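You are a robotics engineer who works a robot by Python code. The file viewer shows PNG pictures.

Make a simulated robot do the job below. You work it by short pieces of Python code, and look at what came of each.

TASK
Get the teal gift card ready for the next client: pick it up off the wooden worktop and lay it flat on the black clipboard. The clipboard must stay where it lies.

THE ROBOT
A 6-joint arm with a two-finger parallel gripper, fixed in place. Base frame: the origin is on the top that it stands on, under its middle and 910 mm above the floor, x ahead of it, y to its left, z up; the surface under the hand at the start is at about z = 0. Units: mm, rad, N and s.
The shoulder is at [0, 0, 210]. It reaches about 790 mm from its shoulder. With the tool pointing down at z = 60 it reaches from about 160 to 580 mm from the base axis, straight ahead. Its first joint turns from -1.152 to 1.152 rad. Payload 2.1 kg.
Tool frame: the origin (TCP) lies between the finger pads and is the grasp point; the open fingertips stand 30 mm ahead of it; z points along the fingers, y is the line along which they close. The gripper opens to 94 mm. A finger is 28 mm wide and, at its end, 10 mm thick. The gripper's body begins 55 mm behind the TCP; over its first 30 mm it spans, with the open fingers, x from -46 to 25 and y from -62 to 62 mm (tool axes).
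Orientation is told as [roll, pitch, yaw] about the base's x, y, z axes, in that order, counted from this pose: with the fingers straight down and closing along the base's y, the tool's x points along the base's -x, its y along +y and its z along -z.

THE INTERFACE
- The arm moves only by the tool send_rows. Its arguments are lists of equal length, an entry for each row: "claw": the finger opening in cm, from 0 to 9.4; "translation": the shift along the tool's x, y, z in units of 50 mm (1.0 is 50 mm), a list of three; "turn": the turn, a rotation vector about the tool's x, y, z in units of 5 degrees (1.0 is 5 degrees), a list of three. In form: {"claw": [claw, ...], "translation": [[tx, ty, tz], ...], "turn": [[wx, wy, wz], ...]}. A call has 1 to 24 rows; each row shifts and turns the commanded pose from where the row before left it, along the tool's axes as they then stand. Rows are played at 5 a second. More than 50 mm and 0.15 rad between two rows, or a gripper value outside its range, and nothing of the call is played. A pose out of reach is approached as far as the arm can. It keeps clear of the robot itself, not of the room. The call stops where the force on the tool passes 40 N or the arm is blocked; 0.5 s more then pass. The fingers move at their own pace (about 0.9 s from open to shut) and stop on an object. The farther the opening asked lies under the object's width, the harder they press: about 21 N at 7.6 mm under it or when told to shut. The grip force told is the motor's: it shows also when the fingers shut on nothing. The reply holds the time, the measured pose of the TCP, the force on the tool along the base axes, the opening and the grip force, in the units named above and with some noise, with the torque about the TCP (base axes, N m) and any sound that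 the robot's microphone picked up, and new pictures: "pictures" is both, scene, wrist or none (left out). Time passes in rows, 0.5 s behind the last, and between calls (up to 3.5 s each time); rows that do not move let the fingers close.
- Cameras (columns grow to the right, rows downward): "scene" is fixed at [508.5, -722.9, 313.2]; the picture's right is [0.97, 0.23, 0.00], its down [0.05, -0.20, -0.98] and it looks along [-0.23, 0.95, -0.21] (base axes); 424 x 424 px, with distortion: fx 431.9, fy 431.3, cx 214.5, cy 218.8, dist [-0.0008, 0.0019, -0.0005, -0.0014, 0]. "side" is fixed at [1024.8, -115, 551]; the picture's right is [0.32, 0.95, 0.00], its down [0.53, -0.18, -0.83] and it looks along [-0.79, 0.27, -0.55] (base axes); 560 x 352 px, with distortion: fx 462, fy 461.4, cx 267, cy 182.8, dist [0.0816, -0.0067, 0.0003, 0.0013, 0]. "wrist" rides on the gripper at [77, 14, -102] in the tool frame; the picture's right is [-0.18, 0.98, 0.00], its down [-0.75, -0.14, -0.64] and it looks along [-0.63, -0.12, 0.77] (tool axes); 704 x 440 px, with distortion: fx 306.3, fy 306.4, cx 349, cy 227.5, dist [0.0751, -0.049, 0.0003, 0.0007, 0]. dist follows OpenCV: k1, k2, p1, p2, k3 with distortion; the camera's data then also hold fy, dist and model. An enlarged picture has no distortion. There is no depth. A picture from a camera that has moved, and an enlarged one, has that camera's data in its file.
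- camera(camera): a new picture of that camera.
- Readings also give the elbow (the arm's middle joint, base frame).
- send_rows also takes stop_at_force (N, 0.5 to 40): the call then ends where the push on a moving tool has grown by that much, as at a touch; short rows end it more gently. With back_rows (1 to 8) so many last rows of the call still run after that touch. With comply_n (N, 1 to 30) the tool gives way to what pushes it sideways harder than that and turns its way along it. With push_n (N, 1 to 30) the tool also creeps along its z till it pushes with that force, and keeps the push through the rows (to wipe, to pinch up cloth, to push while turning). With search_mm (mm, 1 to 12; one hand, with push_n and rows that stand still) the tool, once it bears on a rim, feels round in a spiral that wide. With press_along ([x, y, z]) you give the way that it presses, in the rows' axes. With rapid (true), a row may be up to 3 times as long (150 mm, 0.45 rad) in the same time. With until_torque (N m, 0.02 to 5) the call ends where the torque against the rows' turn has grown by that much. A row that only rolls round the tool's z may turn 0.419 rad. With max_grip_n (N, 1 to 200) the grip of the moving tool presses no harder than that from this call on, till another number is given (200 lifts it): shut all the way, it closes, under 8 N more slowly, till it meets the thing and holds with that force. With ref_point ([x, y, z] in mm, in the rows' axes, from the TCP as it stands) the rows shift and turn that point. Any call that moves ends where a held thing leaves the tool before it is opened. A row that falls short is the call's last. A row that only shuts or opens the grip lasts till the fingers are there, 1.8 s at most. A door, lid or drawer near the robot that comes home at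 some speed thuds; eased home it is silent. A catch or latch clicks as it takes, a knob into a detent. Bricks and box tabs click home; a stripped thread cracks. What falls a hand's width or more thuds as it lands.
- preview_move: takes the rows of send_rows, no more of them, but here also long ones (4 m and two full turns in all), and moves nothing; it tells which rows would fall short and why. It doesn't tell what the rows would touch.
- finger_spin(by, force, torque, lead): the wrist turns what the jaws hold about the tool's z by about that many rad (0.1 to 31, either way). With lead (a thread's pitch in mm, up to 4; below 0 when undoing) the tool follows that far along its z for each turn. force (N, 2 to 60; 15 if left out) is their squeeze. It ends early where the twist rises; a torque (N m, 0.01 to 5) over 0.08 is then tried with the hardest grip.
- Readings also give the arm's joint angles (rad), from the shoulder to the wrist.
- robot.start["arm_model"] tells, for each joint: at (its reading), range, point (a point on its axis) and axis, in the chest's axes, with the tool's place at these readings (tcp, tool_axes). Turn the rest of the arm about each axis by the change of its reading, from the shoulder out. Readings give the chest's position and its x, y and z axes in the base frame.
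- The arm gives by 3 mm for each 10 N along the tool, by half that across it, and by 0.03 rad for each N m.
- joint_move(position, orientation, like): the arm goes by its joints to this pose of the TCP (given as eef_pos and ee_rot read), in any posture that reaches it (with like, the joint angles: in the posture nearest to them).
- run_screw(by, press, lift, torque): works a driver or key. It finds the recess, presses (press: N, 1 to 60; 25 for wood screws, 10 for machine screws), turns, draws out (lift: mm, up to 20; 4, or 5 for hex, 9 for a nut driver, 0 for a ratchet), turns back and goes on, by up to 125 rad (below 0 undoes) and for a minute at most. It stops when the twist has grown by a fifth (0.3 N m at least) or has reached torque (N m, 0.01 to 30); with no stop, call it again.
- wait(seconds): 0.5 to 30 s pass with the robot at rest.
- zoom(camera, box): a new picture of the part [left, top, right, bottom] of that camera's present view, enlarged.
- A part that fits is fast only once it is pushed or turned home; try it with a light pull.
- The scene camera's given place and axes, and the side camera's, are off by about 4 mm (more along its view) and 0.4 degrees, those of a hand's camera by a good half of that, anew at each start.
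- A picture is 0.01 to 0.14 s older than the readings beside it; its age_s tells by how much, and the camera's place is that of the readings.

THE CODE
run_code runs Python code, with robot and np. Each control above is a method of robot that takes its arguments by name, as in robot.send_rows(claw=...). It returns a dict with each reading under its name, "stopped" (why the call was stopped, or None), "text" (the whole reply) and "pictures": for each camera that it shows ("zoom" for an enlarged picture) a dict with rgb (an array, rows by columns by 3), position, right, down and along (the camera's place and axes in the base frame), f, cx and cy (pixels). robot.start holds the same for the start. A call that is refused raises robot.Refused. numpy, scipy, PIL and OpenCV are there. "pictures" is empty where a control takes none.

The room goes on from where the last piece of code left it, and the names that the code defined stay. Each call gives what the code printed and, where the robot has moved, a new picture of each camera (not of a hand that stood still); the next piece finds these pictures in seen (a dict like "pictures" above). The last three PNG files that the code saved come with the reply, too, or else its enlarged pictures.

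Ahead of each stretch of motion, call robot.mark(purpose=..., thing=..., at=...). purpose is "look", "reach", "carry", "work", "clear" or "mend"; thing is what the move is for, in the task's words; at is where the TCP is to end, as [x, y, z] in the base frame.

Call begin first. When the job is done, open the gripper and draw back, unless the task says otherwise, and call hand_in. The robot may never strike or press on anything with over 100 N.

Request:
begin()

```text
The code runs in /workdir/runs/start0.
time_s: 0.0
eef_pos: [240.6, 131.8, 201.6]
ee_rot: [0.002, 0.0, 0.003]
force: [0.0, 0.8, -0.4]
moment: [0.01, -0.01, -0.01]
finger_gap: 94.0
finger_force: 0.0
joint angles: [-0.503, -0.286, 0.0, 1.778, 0.0, 1.569, 0.503]
elbow: [-60.3, -34.3, 450.4]
chest position: [0.1, 0.3, 211.1]
chest axes: [[1.0, 0.0, 0.0], [0.0, 1.0, 0.0], [0.0, 0.0, 1.0]]
at 0 s; pictures: scene, wrist, side
```

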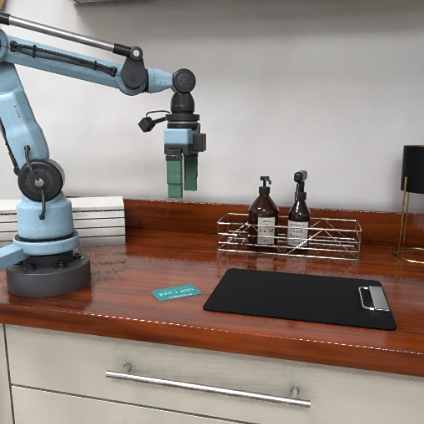

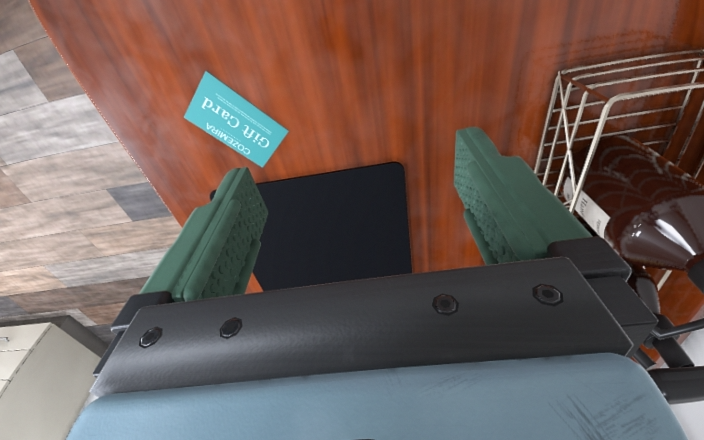

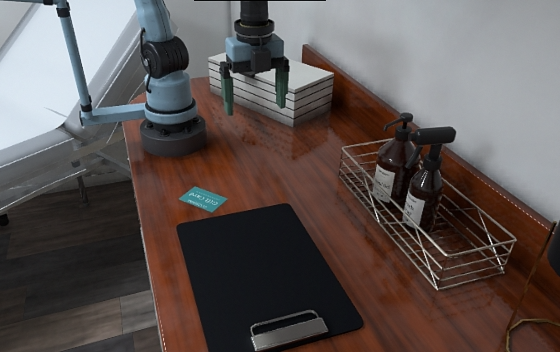

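```python
import numpy as np, cv2
from PIL import Image
print(robot.start.keys())
print(robot.start['text'])
print(robot.start['arm_model'])
for k,v in robot.start['pictures'].items():
    print(k,{a:b for a,b in v.items() if a!='rgb'})
z1=robot.zoom(camera='scene',box=[130,250,230,350])
z2=robot.zoom(camera='side',box=[130,160,260,250])
z3=robot.zoom(camera='wrist',box=[120,40,320,200])
for z in (z1,z2,z3):
    print({a:(b if a!='rgb' else b.shape) for a,b in z['pictures']['zoom'].items()})
```

```text
dict_keys(['stopped', 'text', 'time_s', 'eef_pos', 'ee_rot', 'force', 'moment', 'finger_gap', 'finger_force', 'joint angles', 'elbow', 'chest position', 'chest axes', 'pictures', 'arm_model'])
time_s: 0.0
eef_pos: [240.6, 131.8, 201.6]
ee_rot: [0.002, 0.0, 0.003]
force: [0.0, 0.8, -0.4]
moment: [0.01, -0.01, -0.01]
finger_gap: 94.0
finger_force: 0.0
joint angles: [-0.503, -0.286, 0.0, 1.778, 0.0, 1.569, 0.503]
elbow: [-60.3, -34.3, 450.4]
chest position: [0.1, 0.3, 211.1]
chest axes: [[1.0, 0.0, 0.0], [0.0, 1.0, 0.0], [0.0, 0.0, 1.0]]
{'at': [-0.50213, -0.28571, 0.0, 1.77797, 0.00087, 1.56975, 0.50196], 'range': [[-1.11701, 1.11701], [-0.90757, 1.46608], [0.0, 0.0], [0.48869, 2.9147], [-2.86234, 2.86234], [-2.00713, 2.00713], [-3.00197, 3.00197]], 'point': [[0.0, 0.0, -110.0], [0.0, 0.0, 0.0], [-18.5, -10.2, 72.0], [-61.8, -33.9, 239.9], [152.7, 83.8, 188.5], [240.4, 132.0, 188.5], [240.4, 132.0, 127.5]], 'axis': [[0.0, 0.0, -1.0], [0.0, 0.0, 0.0], [0.0, 0.0, 0.0], [0.0, 0.0, 0.0], [0.8766, 0.4812, 0.0], [-0.4812, 0.8766, 0.0008], [0.0005, 0.0012, -1.0]], 'slides': [False, False, False, False, False, False, False], 'tcp': [240.5, 132.2, -7.5], 'tool_axes': [[-1.0, -0.0001, -0.0005], [-0.0001, 1.0, 0.0012], [0.0005, 0.0012, -1.0]]}
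scene {'position': array([ 508.5, -722.9,  313.2]), 'right': array([0.9725, 0.2327, 0.    ]), 'down': array([ 0.0483, -0.202 , -0.9782]), 'along': array([-0.2277,  0.9513, -0.2077]), 'f': 431.9, 'cx': 214.5, 'cy': 218.8, 'fy': 431.3, 'dist': array([-0.0008,  0.0019, -0.0005, -0.0014,  0.    ]), 'model': 'radial', 'age_s': 0.064}
wrist {'position': array([163.4, 146.5, 303.6]), 'right': array([0.1845, 0.9828, 0.0023]), 'down': array([ 0.7531, -0.1429,  0.6423]), 'along': array([ 0.6316, -0.1168, -0.7664]), 'f': 306.3, 'cx': 349.0, 'cy': 227.5, 'fy': 306.4, 'dist': array([ 0.0751, -0.049 ,  0.0003,  0.0007,  0.    ]), 'model': 'radial', 'age_s': 0.029}
side {'position': array([1024.8, -115. ,  551. ]), 'right': array([0.3201, 0.9474, 0.    ]), 'down': array([ 0.5253, -0.1775, -0.8322]), 'along': array([-0.7884,  0.2664, -0.5544]), 'f': 462.0, 'cx': 267.0, 'cy': 182.8, 'fy': 461.4, 'dist': array([ 0.0816, -0.0067,  0.0003,  0.0013,  0.    ]), 'model': 'radial', 'age_s': 0.078}
{'position': array([ 508.5, -722.9,  313.2]), 'right': array([0.9725, 0.2327, 0.    ]), 'down': array([ 0.0483, -0.202 , -0.9782]), 'along': array([-0.2277,  0.9513, -0.2077]), 'f': 1826.6, 'cx': 357.6, 'cy': -132.1, 'age_s': 0.064, 'rgb': (424, 424, 3)}
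{'position': array([1024.8, -115. ,  551. ]), 'right': array([0.3201, 0.9474, 0.    ]), 'down': array([ 0.5253, -0.1775, -0.8322]), 'along': array([-0.7884,  0.2664, -0.5544]), 'f': 1797.2, 'cx': 558.4, 'cy': 88.7, 'age_s': 0.078, 'rgb': (350, 560, 3)}
{'position': array([163.4, 146.5, 303.6]), 'right': array([0.1845, 0.9828, 0.0023]), 'down': array([ 0.7531, -0.1429,  0.6423]), 'along': array([ 0.6316, -0.1168, -0.7664]), 'f': 862.8, 'cx': 706.8, 'cy': 517.3, 'age_s': 0.029, 'rgb': (442, 704, 3)}
at 0 s; pictures: 002_zoom.png, 003_zoom.png, 004_zoom.png
```

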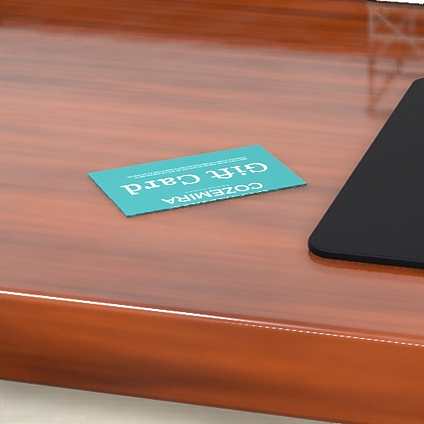

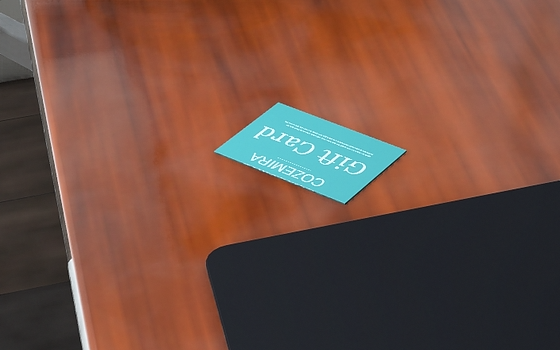

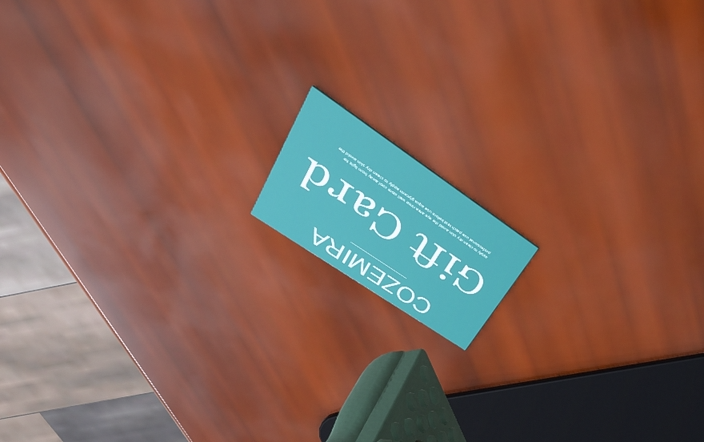

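```python
def ray(p,u,v):
    if 'dist' in p:
        K=np.array([[p['f'],0,p['cx']],[0,p.get('fy',p['f']),p['cy']],[0,0,1.]])
        x,y=cv2.undistortPoints(np.array([[[u,v]]],float),K,np.array(p['dist']))[0,0]
    else:
        x=(u-p['cx'])/p['f']; y=(v-p['cy'])/p['f']
    d=x*np.array(p['right'])+y*np.array(p['down'])+np.array(p['along'])
    return np.array(p['position'],float), d/np.linalg.norm(d)
def onz(p,u,v,z=0):
    o,d=ray(p,u,v); return o+d*(z-o[2])/d[2]
def tri(*rs):
    A=np.zeros((3,3));b=np.zeros(3)
    for o,d in rs:
        M=np.eye(3)-np.outer(d,d);A+=M;b+=M@o
    x=np.linalg.solve(A,b)
    return x,[round(float(np.linalg.norm(np.cross(x-o,d))),1) for o,d in rs]
def proj(p,X):
    X=np.array(X,float)-p['position']
    c=np.array([X@p['right'],X@p['down'],X@p['along']])
    if 'dist' in p:
        K=np.array([[p['f'],0,p['cx']],[0,p.get('fy',p['f']),p['cy']],[0,0,1.]])
        return cv2.projectPoints(c[None],np.zeros(3),np.zeros(3),K,np.array(p['dist']))[0][0,0]
    return np.array([p['cx']+p['f']*c[0]/c[2],p['cy']+p['f']*c[1]/c[2]])
np.set_printoptions(precision=1,suppress=True)
P1,P2,P3=[z['pictures']['zoom'] for z in (z1,z2,z3)]
c1=[(88,173),(259,144),(307,183),(127,216)]
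c2=[(278,102),(407,149.5),(344,203.5),(214.5,151.5)]
c3=[(312.5,86),(538.5,248.5),(465,350),(250.5,213)]
for a,b,c in zip(c1,c2,c3):
    print(onz(P1,*a),onz(P2,*b),onz(P3,*c),tri(ray(P1,*a),ray(P2,*b),ray(P3,*c)))
C=np.array([onz(P3,*c,1) for c in c3]);print(C,[np.linalg.norm(C[i]-C[i-1]) for i in range(4)])
print('edge')
for u in [(0,291),(212,317),(423,343)]: print(onz(P1,*u))
for u in [(27,20),(55,180),(90,345)]: print(onz(P2,*u))
for u in [(0,166),(78,279),(192,440)]: print(onz(P3,*u))
z4=robot.zoom(camera='scene',box=[0,212,212,424])
z5=robot.zoom(camera='scene',box=[190,200,424,424])
z6=robot.zoom(camera='side',box=[110,180,390,352])
```

```text
[202.   22.5   0. ] [204.6   0.3   0. ] [211.    8.6   0. ] (array([209.7,   5. ,   4.2]), [3.1, 5.5, 5.1])
[268.1  77.1   0. ] [270.4  55.8   0. ] [276.7  63.6   0. ] (array([274.2,  60. ,   4.2]), [2.6, 5.3, 4.8])
[303.6  34.2   0. ] [305.6  13.8   0. ] [311.1  22.4   0. ] (array([308.8,  18.6,   3.6]), [2.9, 5.5, 5.0])
[237.3 -20.9   0. ] [239.8 -40.5   0. ] [245.4 -32.5   0. ] (array([243.9, -35.9,   3.5]), [3.1, 5.0, 4.8])
[[210.9   9.    1. ]
 [276.4  63.9   1. ]
 [310.7  22.8   1. ]
 [245.1 -31.9   1. ]] [np.float64(53.36131446606378), np.float64(85.42203821068817), np.float64(53.52421350026522), np.float64(85.37606866020779)]
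edge
[ 215.  -103.4    0. ]
[ 303.5 -105.8    0. ]
[ 386.3 -108.1    0. ]
[  72.6 -122.3    0. ]
[ 238.6 -122.4    0. ]
[ 372.4 -119.8    0. ]
[ 214.6 -108.1    0. ]
[ 256.2 -108.3    0. ]
[ 330.4 -107.5    0. ]
at 0 s; pictures: 005_zoom.png, 006_zoom.png, 007_zoom.png
```

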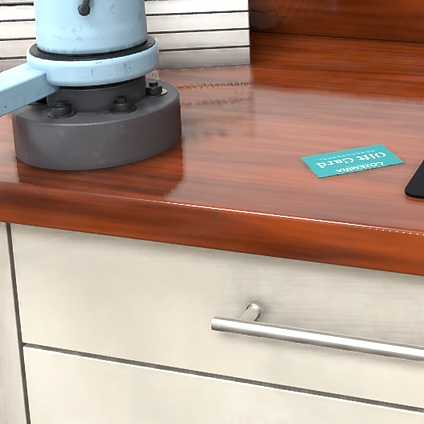

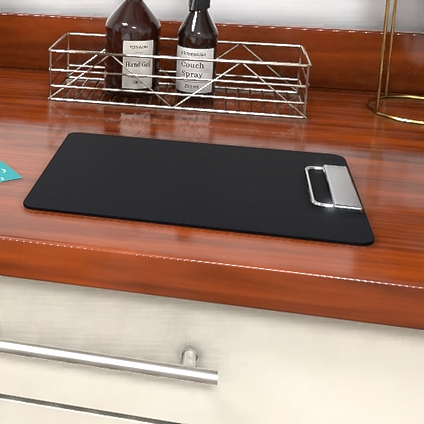

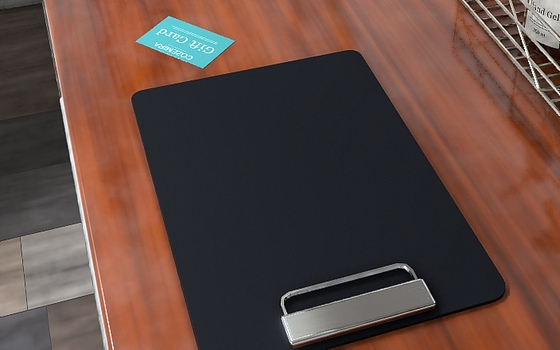

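```python
P4,P5,P6=[z['pictures']['zoom'] for z in (z4,z5,z6)]
z7=robot.zoom(camera='scene',box=[145,135,220,210])
z8=robot.zoom(camera='side',box=[195,30,325,125])
z9=robot.zoom(camera='scene',box=[110,60,250,205])
P7,P8,P9=[z['pictures']['zoom'] for z in (z7,z8,z9)]
```

```text
at 0 s; pictures: 008_zoom.png, 009_zoom.png, 010_zoom.png
```

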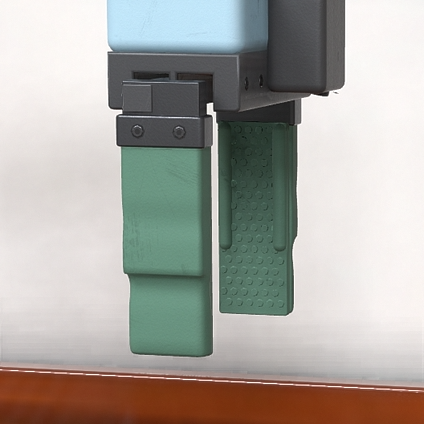

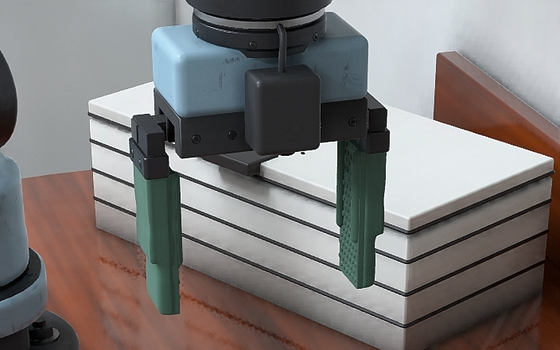

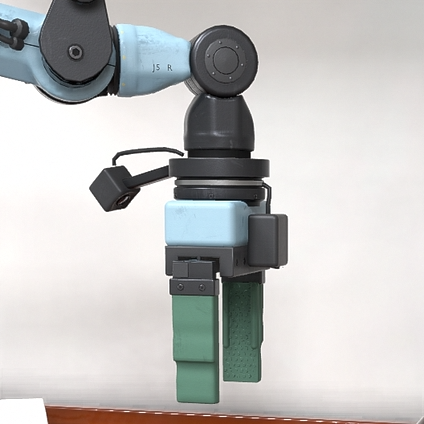

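```python
z10=robot.zoom(camera='wrist',box=[420,110,600,270])
z11=robot.zoom(camera='wrist',box=[130,150,330,310])
z12=robot.zoom(camera='side',box=[110,200,200,256])
P10,P11,P12=[z['pictures']['zoom'] for z in (z10,z11,z12)]
```

```text
at 0 s; pictures: 011_zoom.png, 012_zoom.png, 013_zoom.png
```

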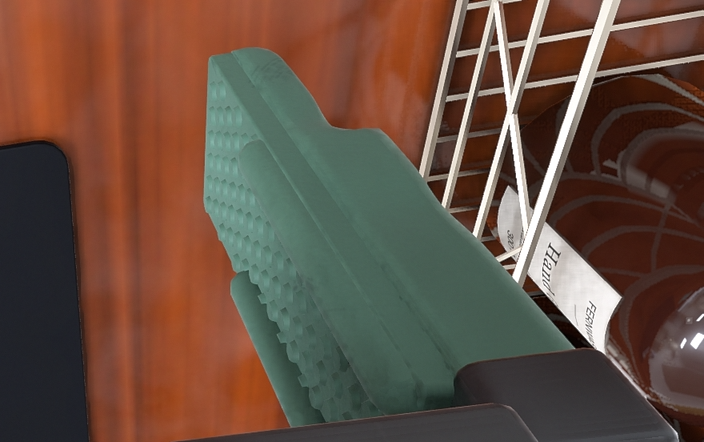

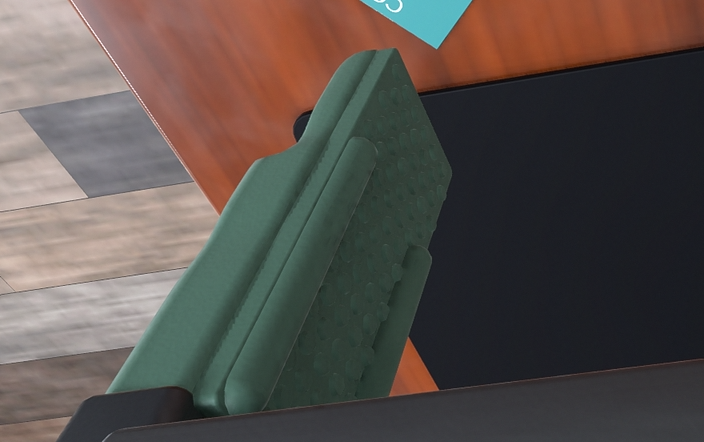

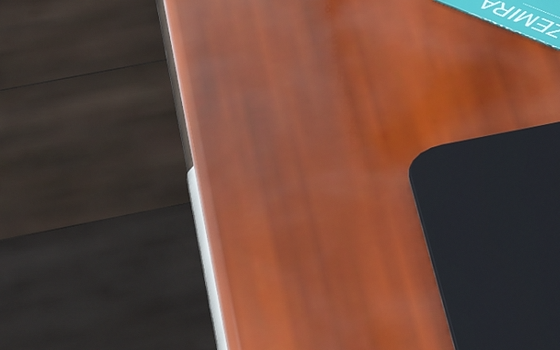

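```python
z13=robot.zoom(camera='side',box=[40,0,340,188])
z14=robot.zoom(camera='scene',box=[0,160,150,310])
P13,P14=[z['pictures']['zoom'] for z in (z13,z14)]
print('clip side',[onz(P6,*u,3) for u in [(130,92),(357,48),(511,295),(198,349)]])
print('clip scene',[onz(P5,*u,3) for u in [(20,205),(69,131),(344,155),(376,244)]])
print('stack',[onz(P8,*u,0) for u in [(97,230),(553,270)]])
S=robot.start['pictures']
print([onz(S['side'],*u,0) for u in [(210,92),(294,127),(331,108)]])
```

```text
clip side [array([323.2, -59.6,   3. ]), array([325.9, 166.7,   3. ]), array([646.5, 164.1,   3. ]), array([618.6, -61.6,   3. ])]
clip scene [array([321.4, -41.8,   3. ]), array([321.9, 189.7,   3. ]), array([644.7, 178.3,   3. ]), array([642.2, -49.4,   3. ])]
stack [array([-280.3,  145.9,    0. ]), array([-89.1, 464.1,   0. ])]
[array([-286. ,  145.1,    0. ]), array([ 13.4, 301.5,   0. ]), array([-62.9, 443.5,   0. ])]
at 0 s; pictures: 014_zoom.png, 015_zoom.png
```

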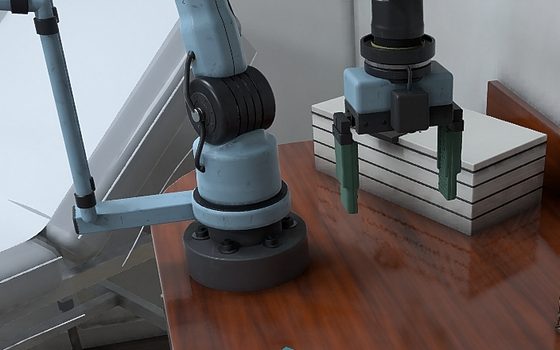

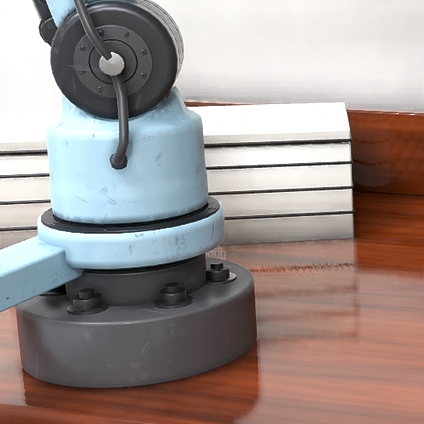

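```python
for z in (60,70,80,90,100): print(z,onz(P13,76,218,z),onz(P13,192,205,z), onz(P14,0,282,z), onz(P14,60,260,z))
z15=robot.zoom(camera='scene',box=[0,0,212,212])
z16=robot.zoom(camera='side',box=[40,0,200,100])
for z in (50,60,70,80,90,100,110,120): print(z,proj(P13,[13.4,301.5,z]),proj(P14,[13.4,301.5,z]))
```

```text
60 [ -85.3 -210.2   60. ] [-77.5 -64.1  60. ] [-85.6 -35.3  60. ] [-80.6  21.   60. ]
70 [ -62.7 -208.3   70. ] [-55.1 -65.2  70. ] [-62.1 -62.5  70. ] [-57.3  -8.4  70. ]
80 [ -40.  -206.3   80. ] [-32.6 -66.2  80. ] [-38.6 -89.6  80. ] [-34.  -37.7  80. ]
90 [ -17.4 -204.4   90. ] [-10.2 -67.2  90. ] [ -15.2 -116.8   90. ] [-10.8 -67.1  90. ]
100 [   5.2 -202.5  100. ] [ 12.3 -68.3 100. ] [   8.3 -144.   100. ] [ 12.5 -96.5 100. ]
50 [473.6 202. ] [345.4 194.4]
60 [473.8 195.2] [345. 184.]
70 [474.1 188.4] [344.5 173.6]
80 [474.3 181.5] [344.  163.1]
90 [474.6 174.5] [343.5 152.5]
100 [474.8 167.5] [343. 142.]
110 [475.1 160.3] [342.6 131.4]
120 [475.3 153.2] [342.1 120.7]
at 0 s; pictures: 016_zoom.png, 017_zoom.png
```

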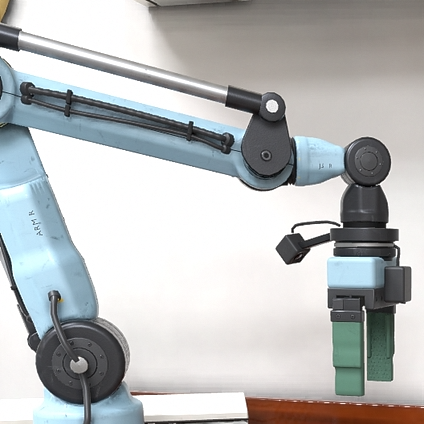

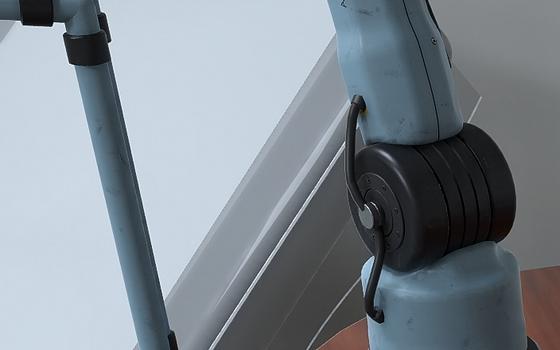

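```python
from scipy.spatial.transform import Rotation as Rot
R0=np.diag([-1.,1,-1])
def Rof(rpy): return Rot.from_euler('xyz',rpy).as_matrix()@R0
def rows_from(p0,Ra,poses,claws):
    T=[];W=[];p=np.array(p0,float);R=Ra
    for q,Q in poses:
        T.append((R.T@(np.array(q)-p)/50).tolist())
        W.append((Rot.from_matrix(R.T@Q).as_rotvec()/np.radians(5)).tolist())
        p=np.array(q,float);R=Q
    return dict(claw=[float(c) for c in claws],translation=T,turn=W)
def line(p0,rpy0,p1,rpy1,c0,c1,n,ease=True):
    Ra,Rb=Rof(rpy0),Rof(rpy1); rv=Rot.from_matrix(Ra.T@Rb).as_rotvec()
    s=np.arange(1,n+1)/n
    if ease: s=s*s*(3-2*s)
    p0=np.array(p0,float);p1=np.array(p1,float)
    return rows_from(p0,Ra,[(p0+(p1-p0)*t,Ra@Rot.from_rotvec(rv*t).as_matrix()) for t in s],[c0+(c1-c0)*t for t in s])
cc=C.mean(0); la=(C[1]-C[0]+C[2]-C[3]); yaw=np.arctan2(la[1],la[0]); print(cc,yaw)
hov=np.array([cc[0],cc[1],60.])
rows=line([240.5,132,202],[0.001,0,0.001],hov,[0,0,yaw],9.4,6.6,10)
print(robot.preview_move(**rows)['text'])
robot.mark(purpose='reach',thing='teal gift card',at=[float(cc[0]),float(cc[1]),30.])
r=robot.send_rows(**rows,pictures='wrist'); print(r['text'])
```

```text
[260.8  15.9   1. ] 0.6963696234412424
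every row is in reach
time_s: 2.6
eef_pos: [261.7, 15.9, 60.5]
ee_rot: [0.002, -0.001, 0.694]
force: [0.3, -0.1, -0.1]
moment: [0.01, -0.02, 0.02]
finger_gap: 65.3
finger_force: 0.0
joint angles: [-0.063, 0.066, 0.0, 2.52, 0.002, 1.571, -0.634]
elbow: [17.5, 4.6, 458.5]
joints allow a turn about the tool's z of: [3.491, -2.269]
chest position: [0.1, 0.3, 211.1]
chest axes: [[1.0, 0.0, 0.0], [0.0, 1.0, 0.0], [0.0, 0.0, 1.0]]
at 3 s; pictures: scene, wrist, side
```

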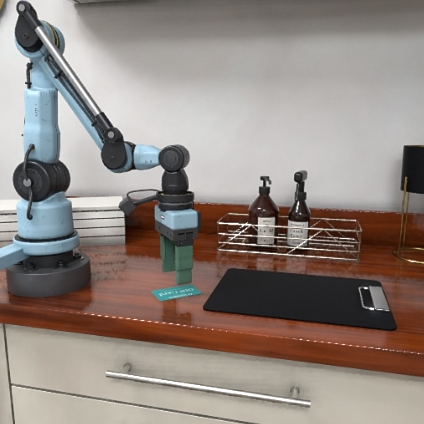

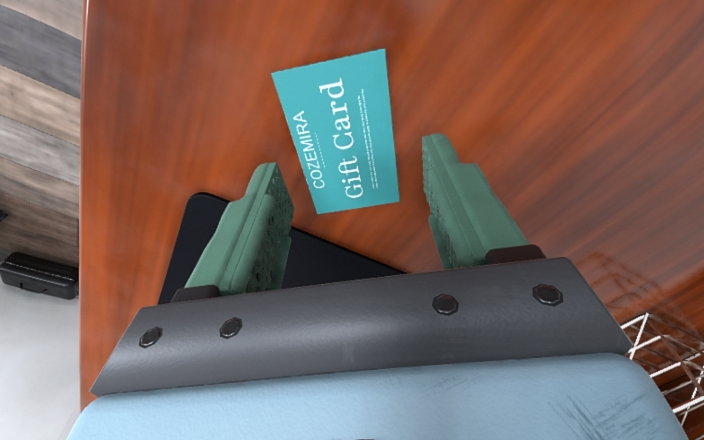

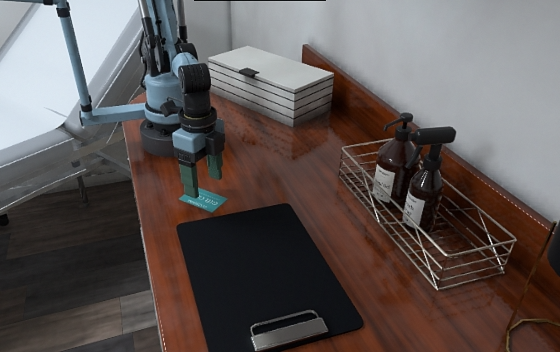

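```python
za=robot.zoom(camera='wrist',box=[190,35,510,235]); Pa=za['pictures']['zoom']
zb=robot.zoom(camera='scene',box=[140,240,215,315]); Pb=zb['pictures']['zoom']
zc=robot.zoom(camera='side',box=[150,155,255,221]); Pc=zc['pictures']['zoom']
print(za['text'])
def card_quad(P):
    im=P['rgb'].astype(int)
    m=((im[...,2]-im[...,0]>45)&(im[...,1]>120)).astype(np.uint8)
    m=cv2.morphologyEx(m,cv2.MORPH_CLOSE,np.ones((7,7),np.uint8))
    cs,_=cv2.findContours(m,cv2.RETR_EXTERNAL,cv2.CHAIN_APPROX_NONE)
    c=max(cs,key=cv2.contourArea)
    return cv2.approxPolyDP(cv2.convexHull(c),8,True)[:,0]
q=card_quad(Pa);print(q)
for z in (0,1,2,3):
    Q=np.array([onz(Pa,*u,z) for u in q]);print(z,Q.mean(0),[round(float(np.linalg.norm(Q[i]-Q[i-1])),1) for i in range(4)],[round(float(np.degrees(np.arctan2(*(Q[i]-Q[i-1])[1::-1]))),1) for i in range(4)])
Rm=Rof(r['ee_rot']);pm=np.array(r['eef_pos'])
for sx in (14,-14):
  for sy in (32.65,-32.65):
    X=pm+Rm@np.array([sx,sy,30]);print(sx,sy,proj(Pa,X),proj(Pb,X),proj(Pc,X))
```

```text
2.24 times; it has an f, cx and cy of its own
[[426  30]
 [462 363]
 [280 392]
 [180  84]]
0 [261.2  13.4  -0. ] [54.1, 86.4, 54.3, 86.4] [130.4, 40.3, -49.6, -139.8]
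1 [260.7  13.2   1. ] [53.8, 85.9, 53.9, 85.9] [130.4, 40.3, -49.6, -139.8]
2 [260.3  12.9   2. ] [53.4, 85.3, 53.6, 85.3] [130.4, 40.3, -49.6, -139.8]
3 [259.9  12.7   3. ] [53.1, 84.8, 53.3, 84.8] [130.4, 40.3, -49.6, -139.8]
14 32.65 [493.8 226.4] [144.8 200.5] [325.2 120.4]
14 -32.65 [186.3 279. ] [214.7 262.1] [218.  202.5]
-14 32.65 [499.7 340.7] [220.5 188.5] [383.3 141.1]
-14 -32.65 [225.1 382.4] [294.7 248.3] [277.7 225.4]
at 3 s; pictures: 021_zoom.png, 022_zoom.png, 023_zoom.png
```

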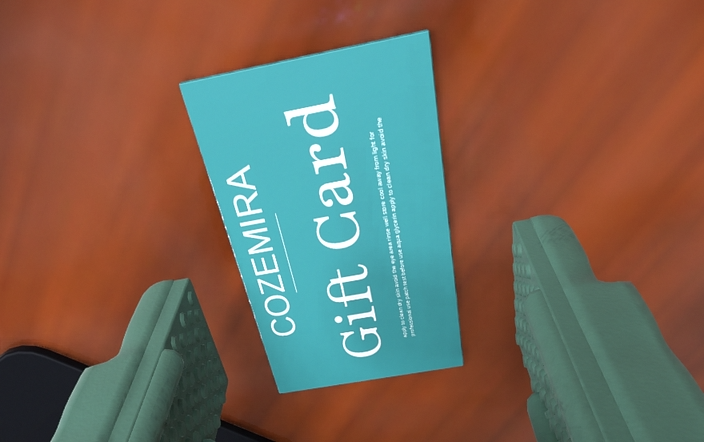

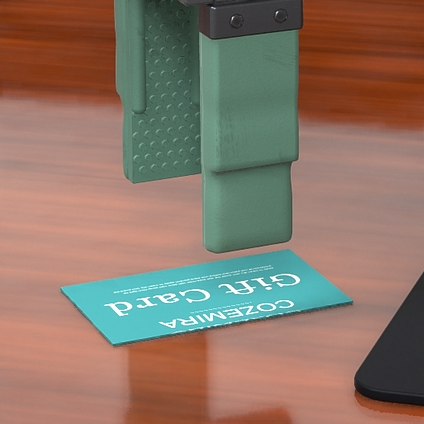

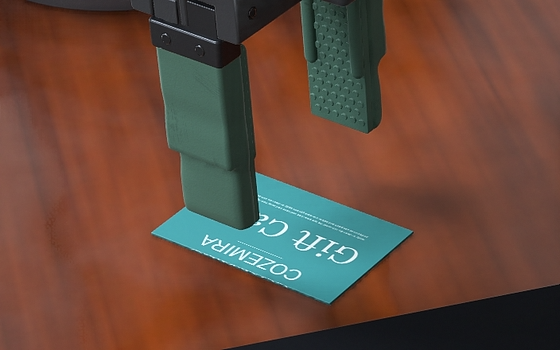

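```python
yaw2=np.radians(40.3)
g=np.array([261.5,11.7])
poses=[]
for t,z in zip([.25,.55,.85,1,1,1,1],[56,51,46,41,37,34,32.5]):
    xy=hov[:2]+(g-hov[:2])*t
    poses.append(([xy[0],xy[1],z],Rof([0,0,yaw+(yaw2-yaw)*t])))
for z in np.arange(32,27.4,-0.5): poses.append(([g[0],g[1],z],Rof([0,0,yaw2])))
rows=rows_from(hov,Rof([0,0,yaw]),poses,[6.6]*len(poses))
robot.mark(purpose='reach',thing='teal gift card',at=[261.5,11.7,30.])
r=robot.send_rows(**rows,stop_at_force=2.0); print(r['text'])
za=robot.zoom(camera='wrist',box=[190,60,510,260]); Pa=za['pictures']['zoom']
zb=robot.zoom(camera='scene',box=[140,250,212,322]); Pb=zb['pictures']['zoom']
zc=robot.zoom(camera='side',box=[155,165,250,225]); Pc=zc['pictures']['zoom']
```

```text
time_s: 6.0
eef_pos: [260.8, 13.1, 30.7]
ee_rot: [0.002, -0.002, 0.702]
force: [-0.2, 0.0, 0.4]
moment: [-0.01, 0.0, 0.0]
finger_gap: 65.3
finger_force: 0.0
joint angles: [-0.045, 0.232, 0.0, 2.712, 0.002, 1.571, -0.66]
elbow: [56.3, 5.6, 453.9]
joints allow a turn about the tool's z of: [3.665, -2.269]
chest position: [0.1, 0.3, 211.1]
chest axes: [[1.0, 0.0, 0.0], [0.0, 1.0, 0.0], [0.0, 0.0, 1.0]]
stopped in row 14: the force on the tool changed by as much as was asked; the commanded pose now lies on the row's line, as far along as the tool got
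at 6 s; pictures: scene, wrist, side, 025_zoom.png, 026_zoom.png, 027_zoom.png
```

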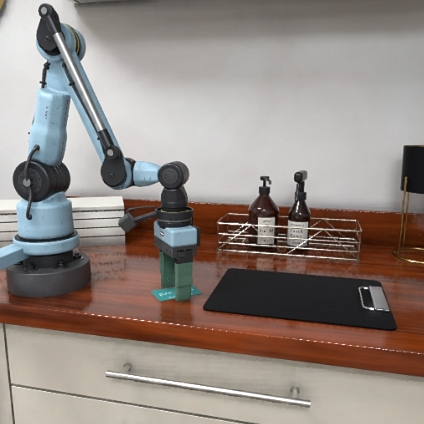

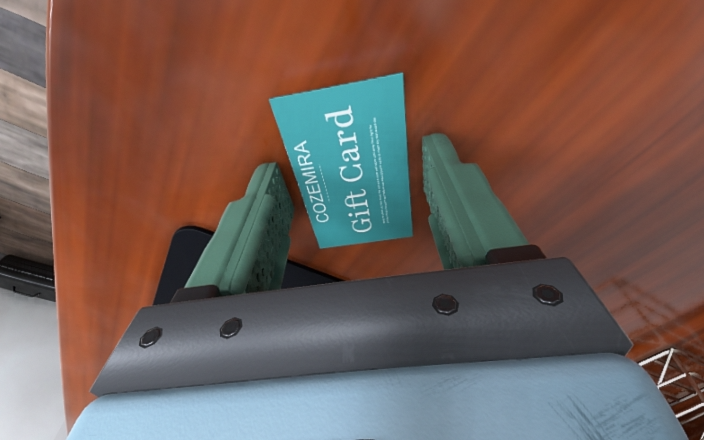

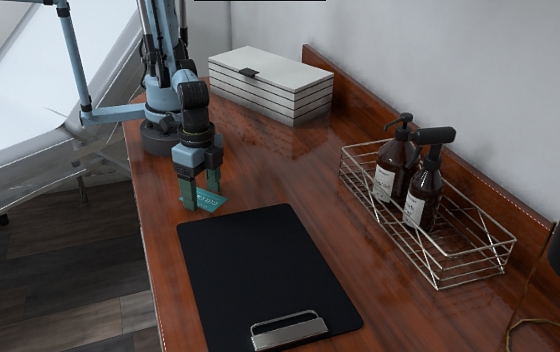

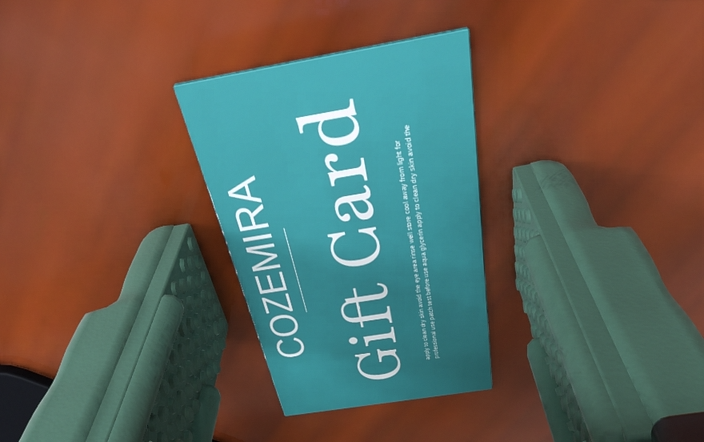

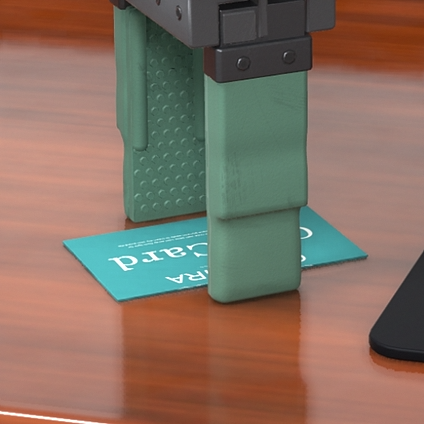

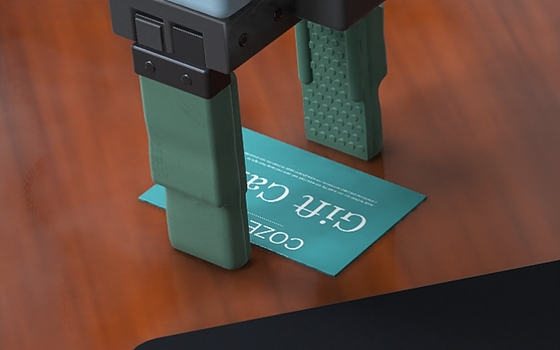

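```python
robot.mark(purpose='reach',thing='teal gift card',at=[261.5,11.7,30.])
r=robot.send_rows(claw=[6.6]*3,translation=[[0,0,0.8/50],[0,0,0],[0,0,0]],turn=[[0,0,0]]*3); print(r['text'])
```

```text
time_s: 6.9
eef_pos: [260.9, 13.1, 30.6]
ee_rot: [0.0, 0.0, 0.702]
force: [0.2, 1.2, 8.7]
mean force: [-0.13, 0.69, 3.69]
moment: [-0.15, 0.01, 0.0]
finger_gap: 65.3
finger_force: 0.1
joint angles: [-0.045, 0.232, 0.0, 2.712, 0.0, 1.571, -0.658]
elbow: [58.0, 2.9, 454.7]
joints allow a turn about the tool's z of: [3.665, -2.269]
chest position: [0.1, 0.3, 211.1]
chest axes: [[1.0, 0.0, 0.0], [0.0, 1.0, 0.0], [0.0, 0.0, 1.0]]
at 7 s; pictures: scene, wrist, side
```

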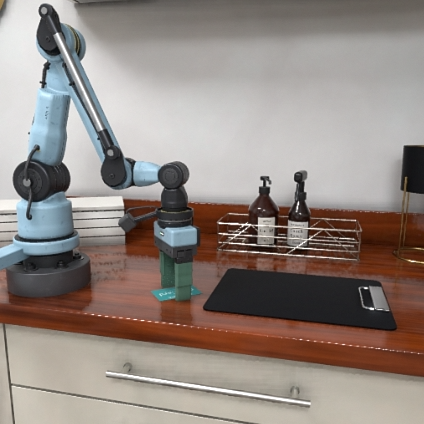

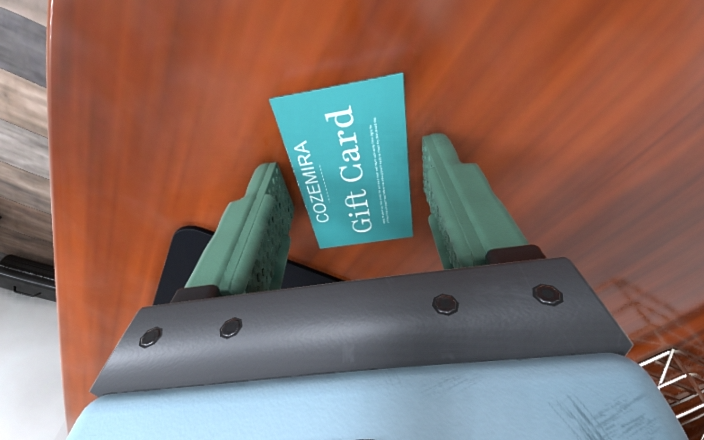

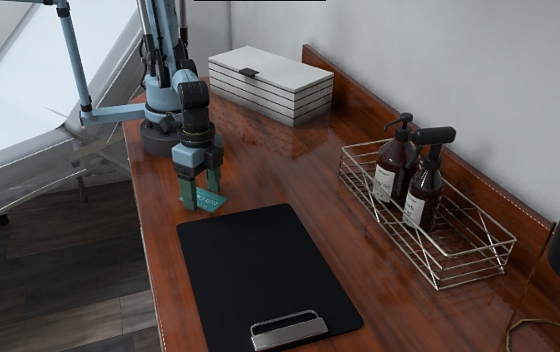

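```python
robot.mark(purpose='reach',thing='teal gift card',at=[261.,13.,30.5])
r=robot.send_rows(claw=[4.8]*6,translation=[[0,0,-0.35/50]]+[[0,0,0]]*5,turn=[[0,0,0]]*6,max_grip_n=6); print(r['text'])
za=robot.zoom(camera='wrist',box=[190,60,510,260]); Pa=za['pictures']['zoom']
zb=robot.zoom(camera='scene',box=[140,250,212,322]); Pb=zb['pictures']['zoom']
zc=robot.zoom(camera='side',box=[155,165,250,225]); Pc=zc['pictures']['zoom']
```

```text
time_s: 9.4
eef_pos: [260.5, 13.0, 30.6]
ee_rot: [0.0, 0.0, 0.702]
force: [-1.5, -0.5, 9.4]
mean force: [-0.12, -0.19, 4.4]
moment: [-0.05, -0.06, -0.01]
finger_gap: 53.4
finger_force: 6.0
joint angles: [-0.045, 0.232, 0.0, 2.712, 0.0, 1.571, -0.658]
elbow: [56.3, -0.0, 453.6]
joints allow a turn about the tool's z of: [3.665, -2.269]
chest position: [0.1, 0.3, 211.1]
chest axes: [[1.0, 0.0, 0.0001], [0.0, 1.0, 0.0], [-0.0001, 0.0, 1.0]]
at 9 s; pictures: scene, wrist, side, 032_zoom.png, 033_zoom.png, 034_zoom.png
```

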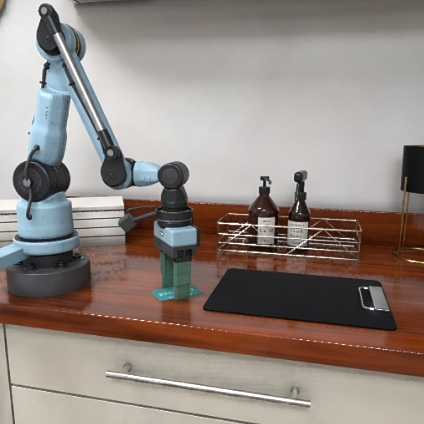

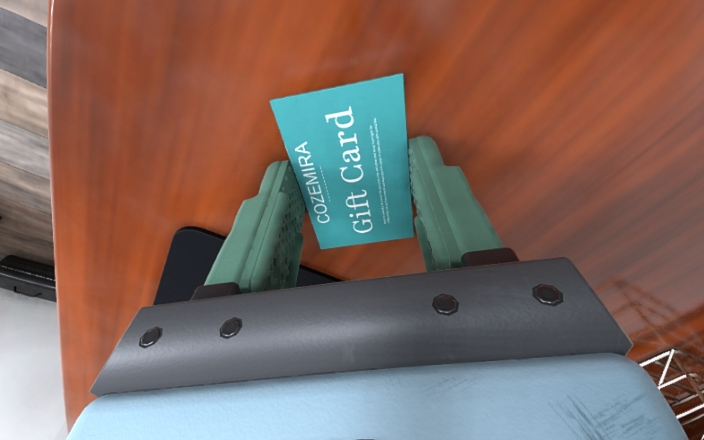

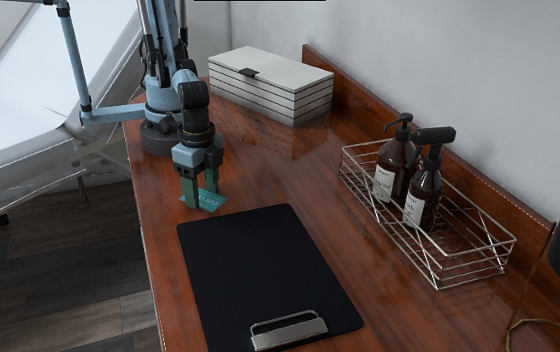

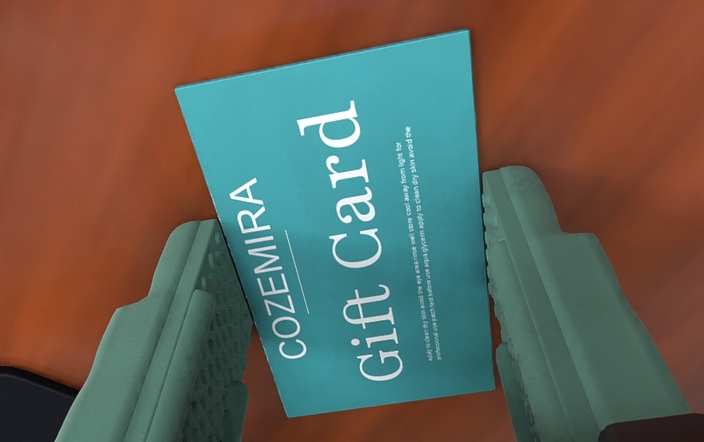

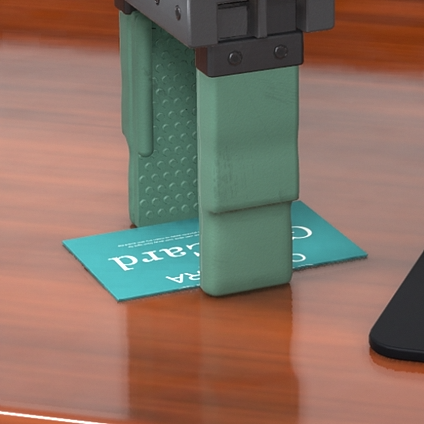

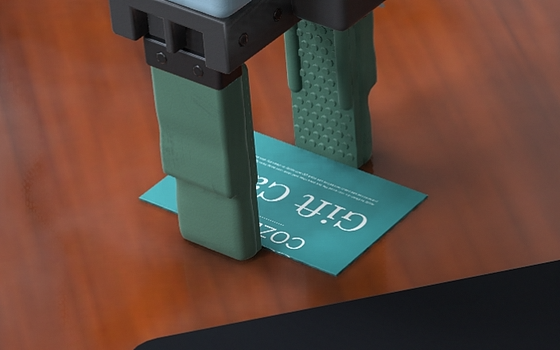

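```python
q_before=card_quad(Pa)
robot.mark(purpose='carry',thing='teal gift card',at=[430.,55.,34.])
dz=[1,1.5,2.5,4,5,4,2]
r=robot.send_rows(claw=[4.8]*len(dz),translation=[[0,0,-d/50] for d in dz],turn=[[0,0,0]]*len(dz)); print(r['text'])
za=robot.zoom(camera='wrist',box=[190,60,510,260]); Pa=za['pictures']['zoom']
zb=robot.zoom(camera='scene',box=[140,245,212,317]); Pb=zb['pictures']['zoom']
zc=robot.zoom(camera='side',box=[155,160,250,220]); Pc=zc['pictures']['zoom']
print(q_before,card_quad(Pa))
```

```text
time_s: 11.0
eef_pos: [261.4, 11.7, 50.1]
ee_rot: [0.0, 0.0, 0.702]
force: [0.5, 0.1, 0.0]
moment: [-0.01, 0.03, 0.0]
finger_gap: 53.4
finger_force: 6.0
joint angles: [-0.045, 0.117, 0.0, 2.585, 0.0, 1.571, -0.658]
elbow: [30.5, 0.6, 458.0]
joints allow a turn about the tool's z of: [3.665, -2.269]
chest position: [0.1, 0.3, 211.1]
chest axes: [[1.0, 0.0, 0.0], [0.0, 1.0, 0.0], [0.0, 0.0, 1.0]]
[[467  30]
 [478 194]
 [441 358]
 [417 399]
 [291 416]
 [175  90]] [[466  29]
 [479 197]
 [437 386]
 [424 398]
 [288 416]
 [175  89]]
at 11 s; pictures: scene, wrist, side, 037_zoom.png, 038_zoom.png, 039_zoom.png
```

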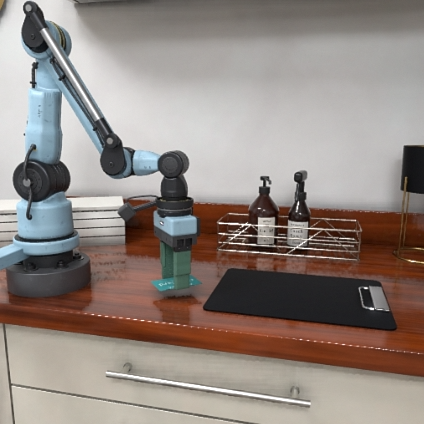

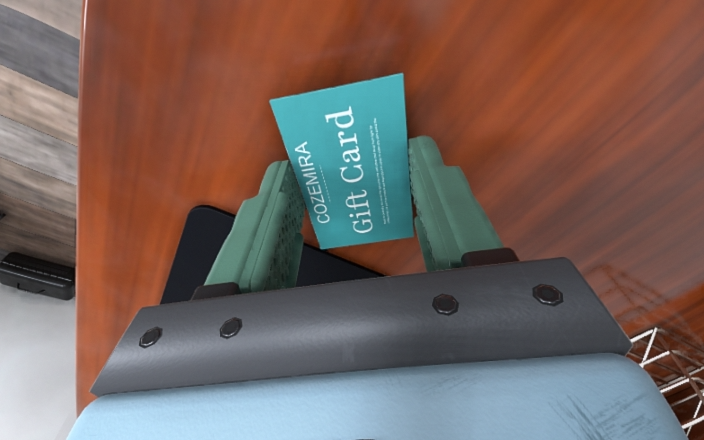

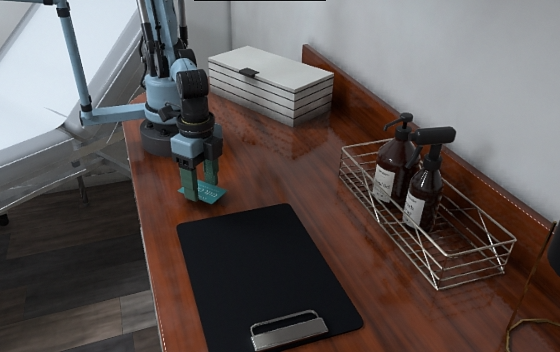

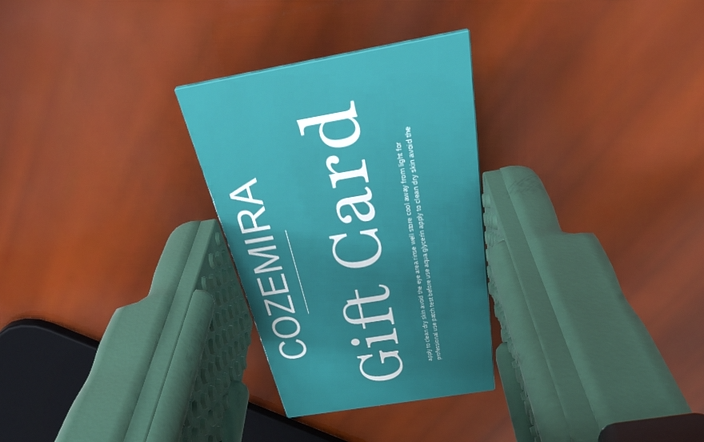

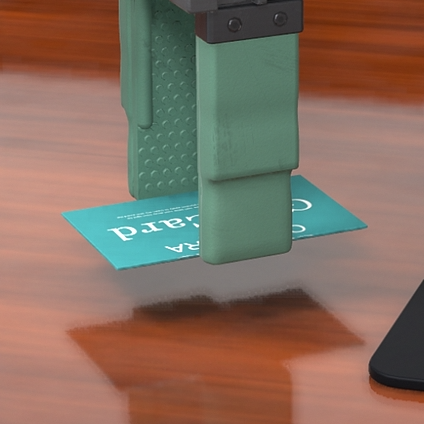

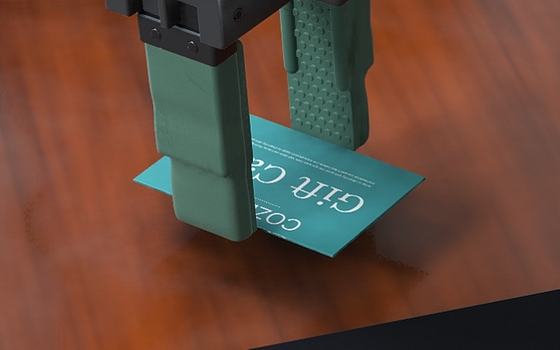

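```python
p0=np.array([261.5,11.7,50.1]); p1=np.array([455.,58.,42.]); Rg=Rof([0,0,yaw2])
n=12; poses=[]
for i in range(1,n+1):
    t=i/n; s=t*t*(3-2*t)
    p=p0+(p1-p0)*s; p[2]+=16*np.sin(np.pi*t)
    poses.append((p,Rg))
rows=rows_from(p0,Rg,poses,[4.8]*n)
pv=robot.preview_move(**rows)['text'];print(pv)
assert 'every row' in pv
robot.mark(purpose='carry',thing='teal gift card',at=[455.,58.,34.])
r=robot.send_rows(**rows); print(r['text'])
if r['stopped'] is None and r['finger_gap']>52:
    dz=[3,2,1]+[0.5]*10
    r=robot.send_rows(claw=[4.8]*len(dz),translation=[[0,0,d/50] for d in dz],turn=[[0,0,0]]*len(dz),stop_at_force=2.0); print(r['text'])
za=robot.zoom(camera='wrist',box=[190,60,510,260]); Pa=za['pictures']['zoom']
zb=robot.zoom(camera='scene',box=[240,240,330,330]); Pb=zb['pictures']['zoom']
zc=robot.zoom(camera='side',box=[190,205,330,293]); Pc=zc['pictures']['zoom']
```

```text
every row is in reach
time_s: 13.9
eef_pos: [456.0, 59.2, 42.4]
ee_rot: [0.0, 0.0, 0.702]
force: [0.7, -0.2, -0.4]
moment: [-0.02, 0.02, 0.01]
finger_gap: 53.4
finger_force: 5.9
joint angles: [-0.129, 0.728, 0.0, 2.257, 0.0, 1.571, -0.576]
elbow: [166.8, 19.9, 398.6]
joints allow a turn about the tool's z of: [3.491, -2.443]
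chest position: [0.1, 0.3, 211.1]
chest axes: [[1.0, 0.0, 0.0], [0.0, 1.0, 0.0], [0.0, 0.0, 1.0]]
time_s: 16.4
eef_pos: [454.9, 59.1, 34.3]
ee_rot: [0.0, 0.0, 0.702]
force: [1.0, -0.7, -0.7]
moment: [0.03, 0.0, 0.01]
finger_gap: 53.4
finger_force: 5.5
joint angles: [-0.127, 0.747, 0.0, 2.283, 0.0, 1.571, -0.576]
elbow: [169.1, 23.2, 392.9]
joints allow a turn about the tool's z of: [3.491, -2.443]
chest position: [0.1, 0.3, 211.1]
chest axes: [[1.0, 0.0, 0.0], [0.0, 1.0, 0.0], [0.0, 0.0, 1.0]]
stopped in row 10: the force on the tool changed by as much as was asked; the commanded pose now lies on the row's line, as far along as the tool got
at 16 s; pictures: scene, wrist, side, 044_zoom.png, 045_zoom.png, 046_zoom.png
```

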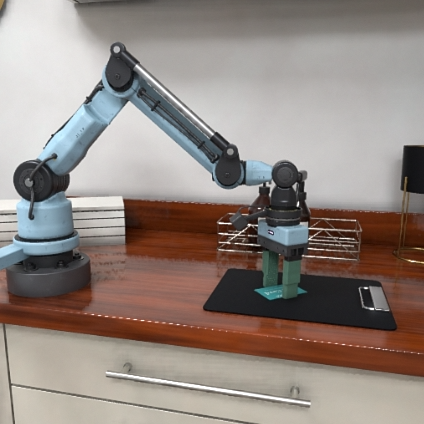

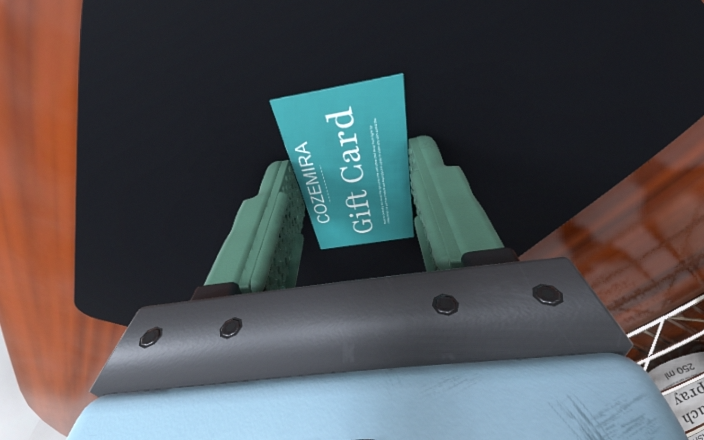

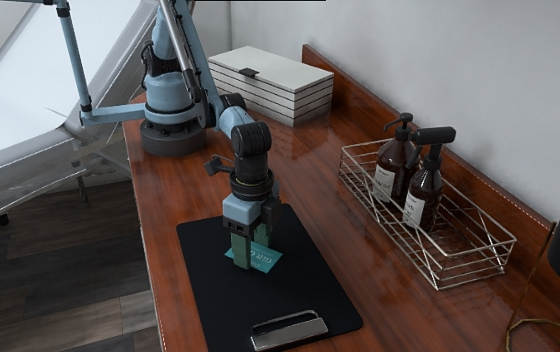

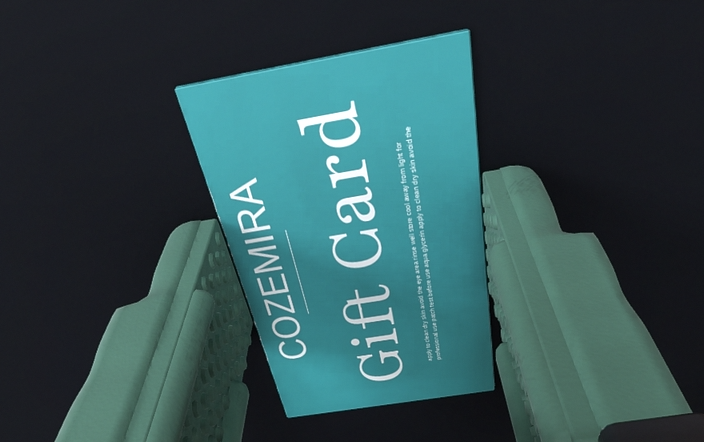

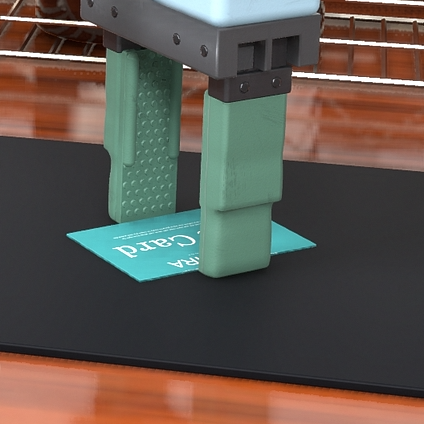

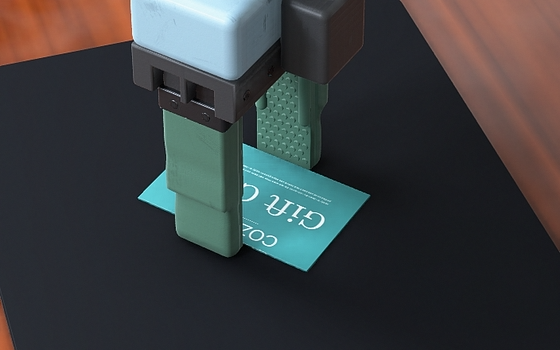

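```python
dz=[0,3,9,17,24,25,20,12,5]
cl=[6.8,7.2,7.8,8.4,9.0,9.4,9.4,9.4,9.4]
rows=dict(claw=cl,translation=[[0,0,-d/50] for d in dz],turn=[[0,0,0]]*len(dz))
print(robot.preview_move(**rows)['text'])
robot.mark(purpose='clear',thing='teal gift card',at=[455.,58.,149.])
r=robot.send_rows(**rows); print(r['text'])
zb=robot.zoom(camera='scene',box=[190,200,424,424]); Pb=zb['pictures']['zoom']
zc=robot.zoom(camera='side',box=[110,180,390,352]); Pc=zc['pictures']['zoom']
zd=robot.zoom(camera='scene',box=[245,255,317,327]); Pd=zd['pictures']['zoom']
q=card_quad(Pc);Q=np.array([onz(Pc,*u,4.5) for u in q]);print(Q,[round(float(np.linalg.norm(Q[i]-Q[i-1])),1) for i in range(len(Q))])
```

```text
every row is in reach
time_s: 18.9
eef_pos: [455.8, 58.2, 148.3]
ee_rot: [0.0, 0.0, 0.702]
force: [-0.5, 0.2, 1.5]
moment: [-0.04, -0.02, 0.0]
finger_gap: 93.7
finger_force: 0.0
joint angles: [-0.129, 0.515, 0.0, 1.908, 0.0, 1.571, -0.574]
elbow: [121.0, 15.8, 428.3]
joints allow a turn about the tool's z of: [3.491, -2.443]
chest position: [0.1, 0.3, 211.1]
chest axes: [[1.0, 0.0, 0.0], [0.0, 1.0, 0.0], [0.0, 0.0, 1.0]]
[[435.5   6.3   4.5]
 [401.5  45.5   4.5]
 [466.2 101.2   4.5]
 [499.9  61.7   4.5]] [84.9, 51.9, 85.4, 51.9]
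at 19 s; pictures: scene, wrist, side, 050_zoom.png, 051_zoom.png, 052_zoom.png
```

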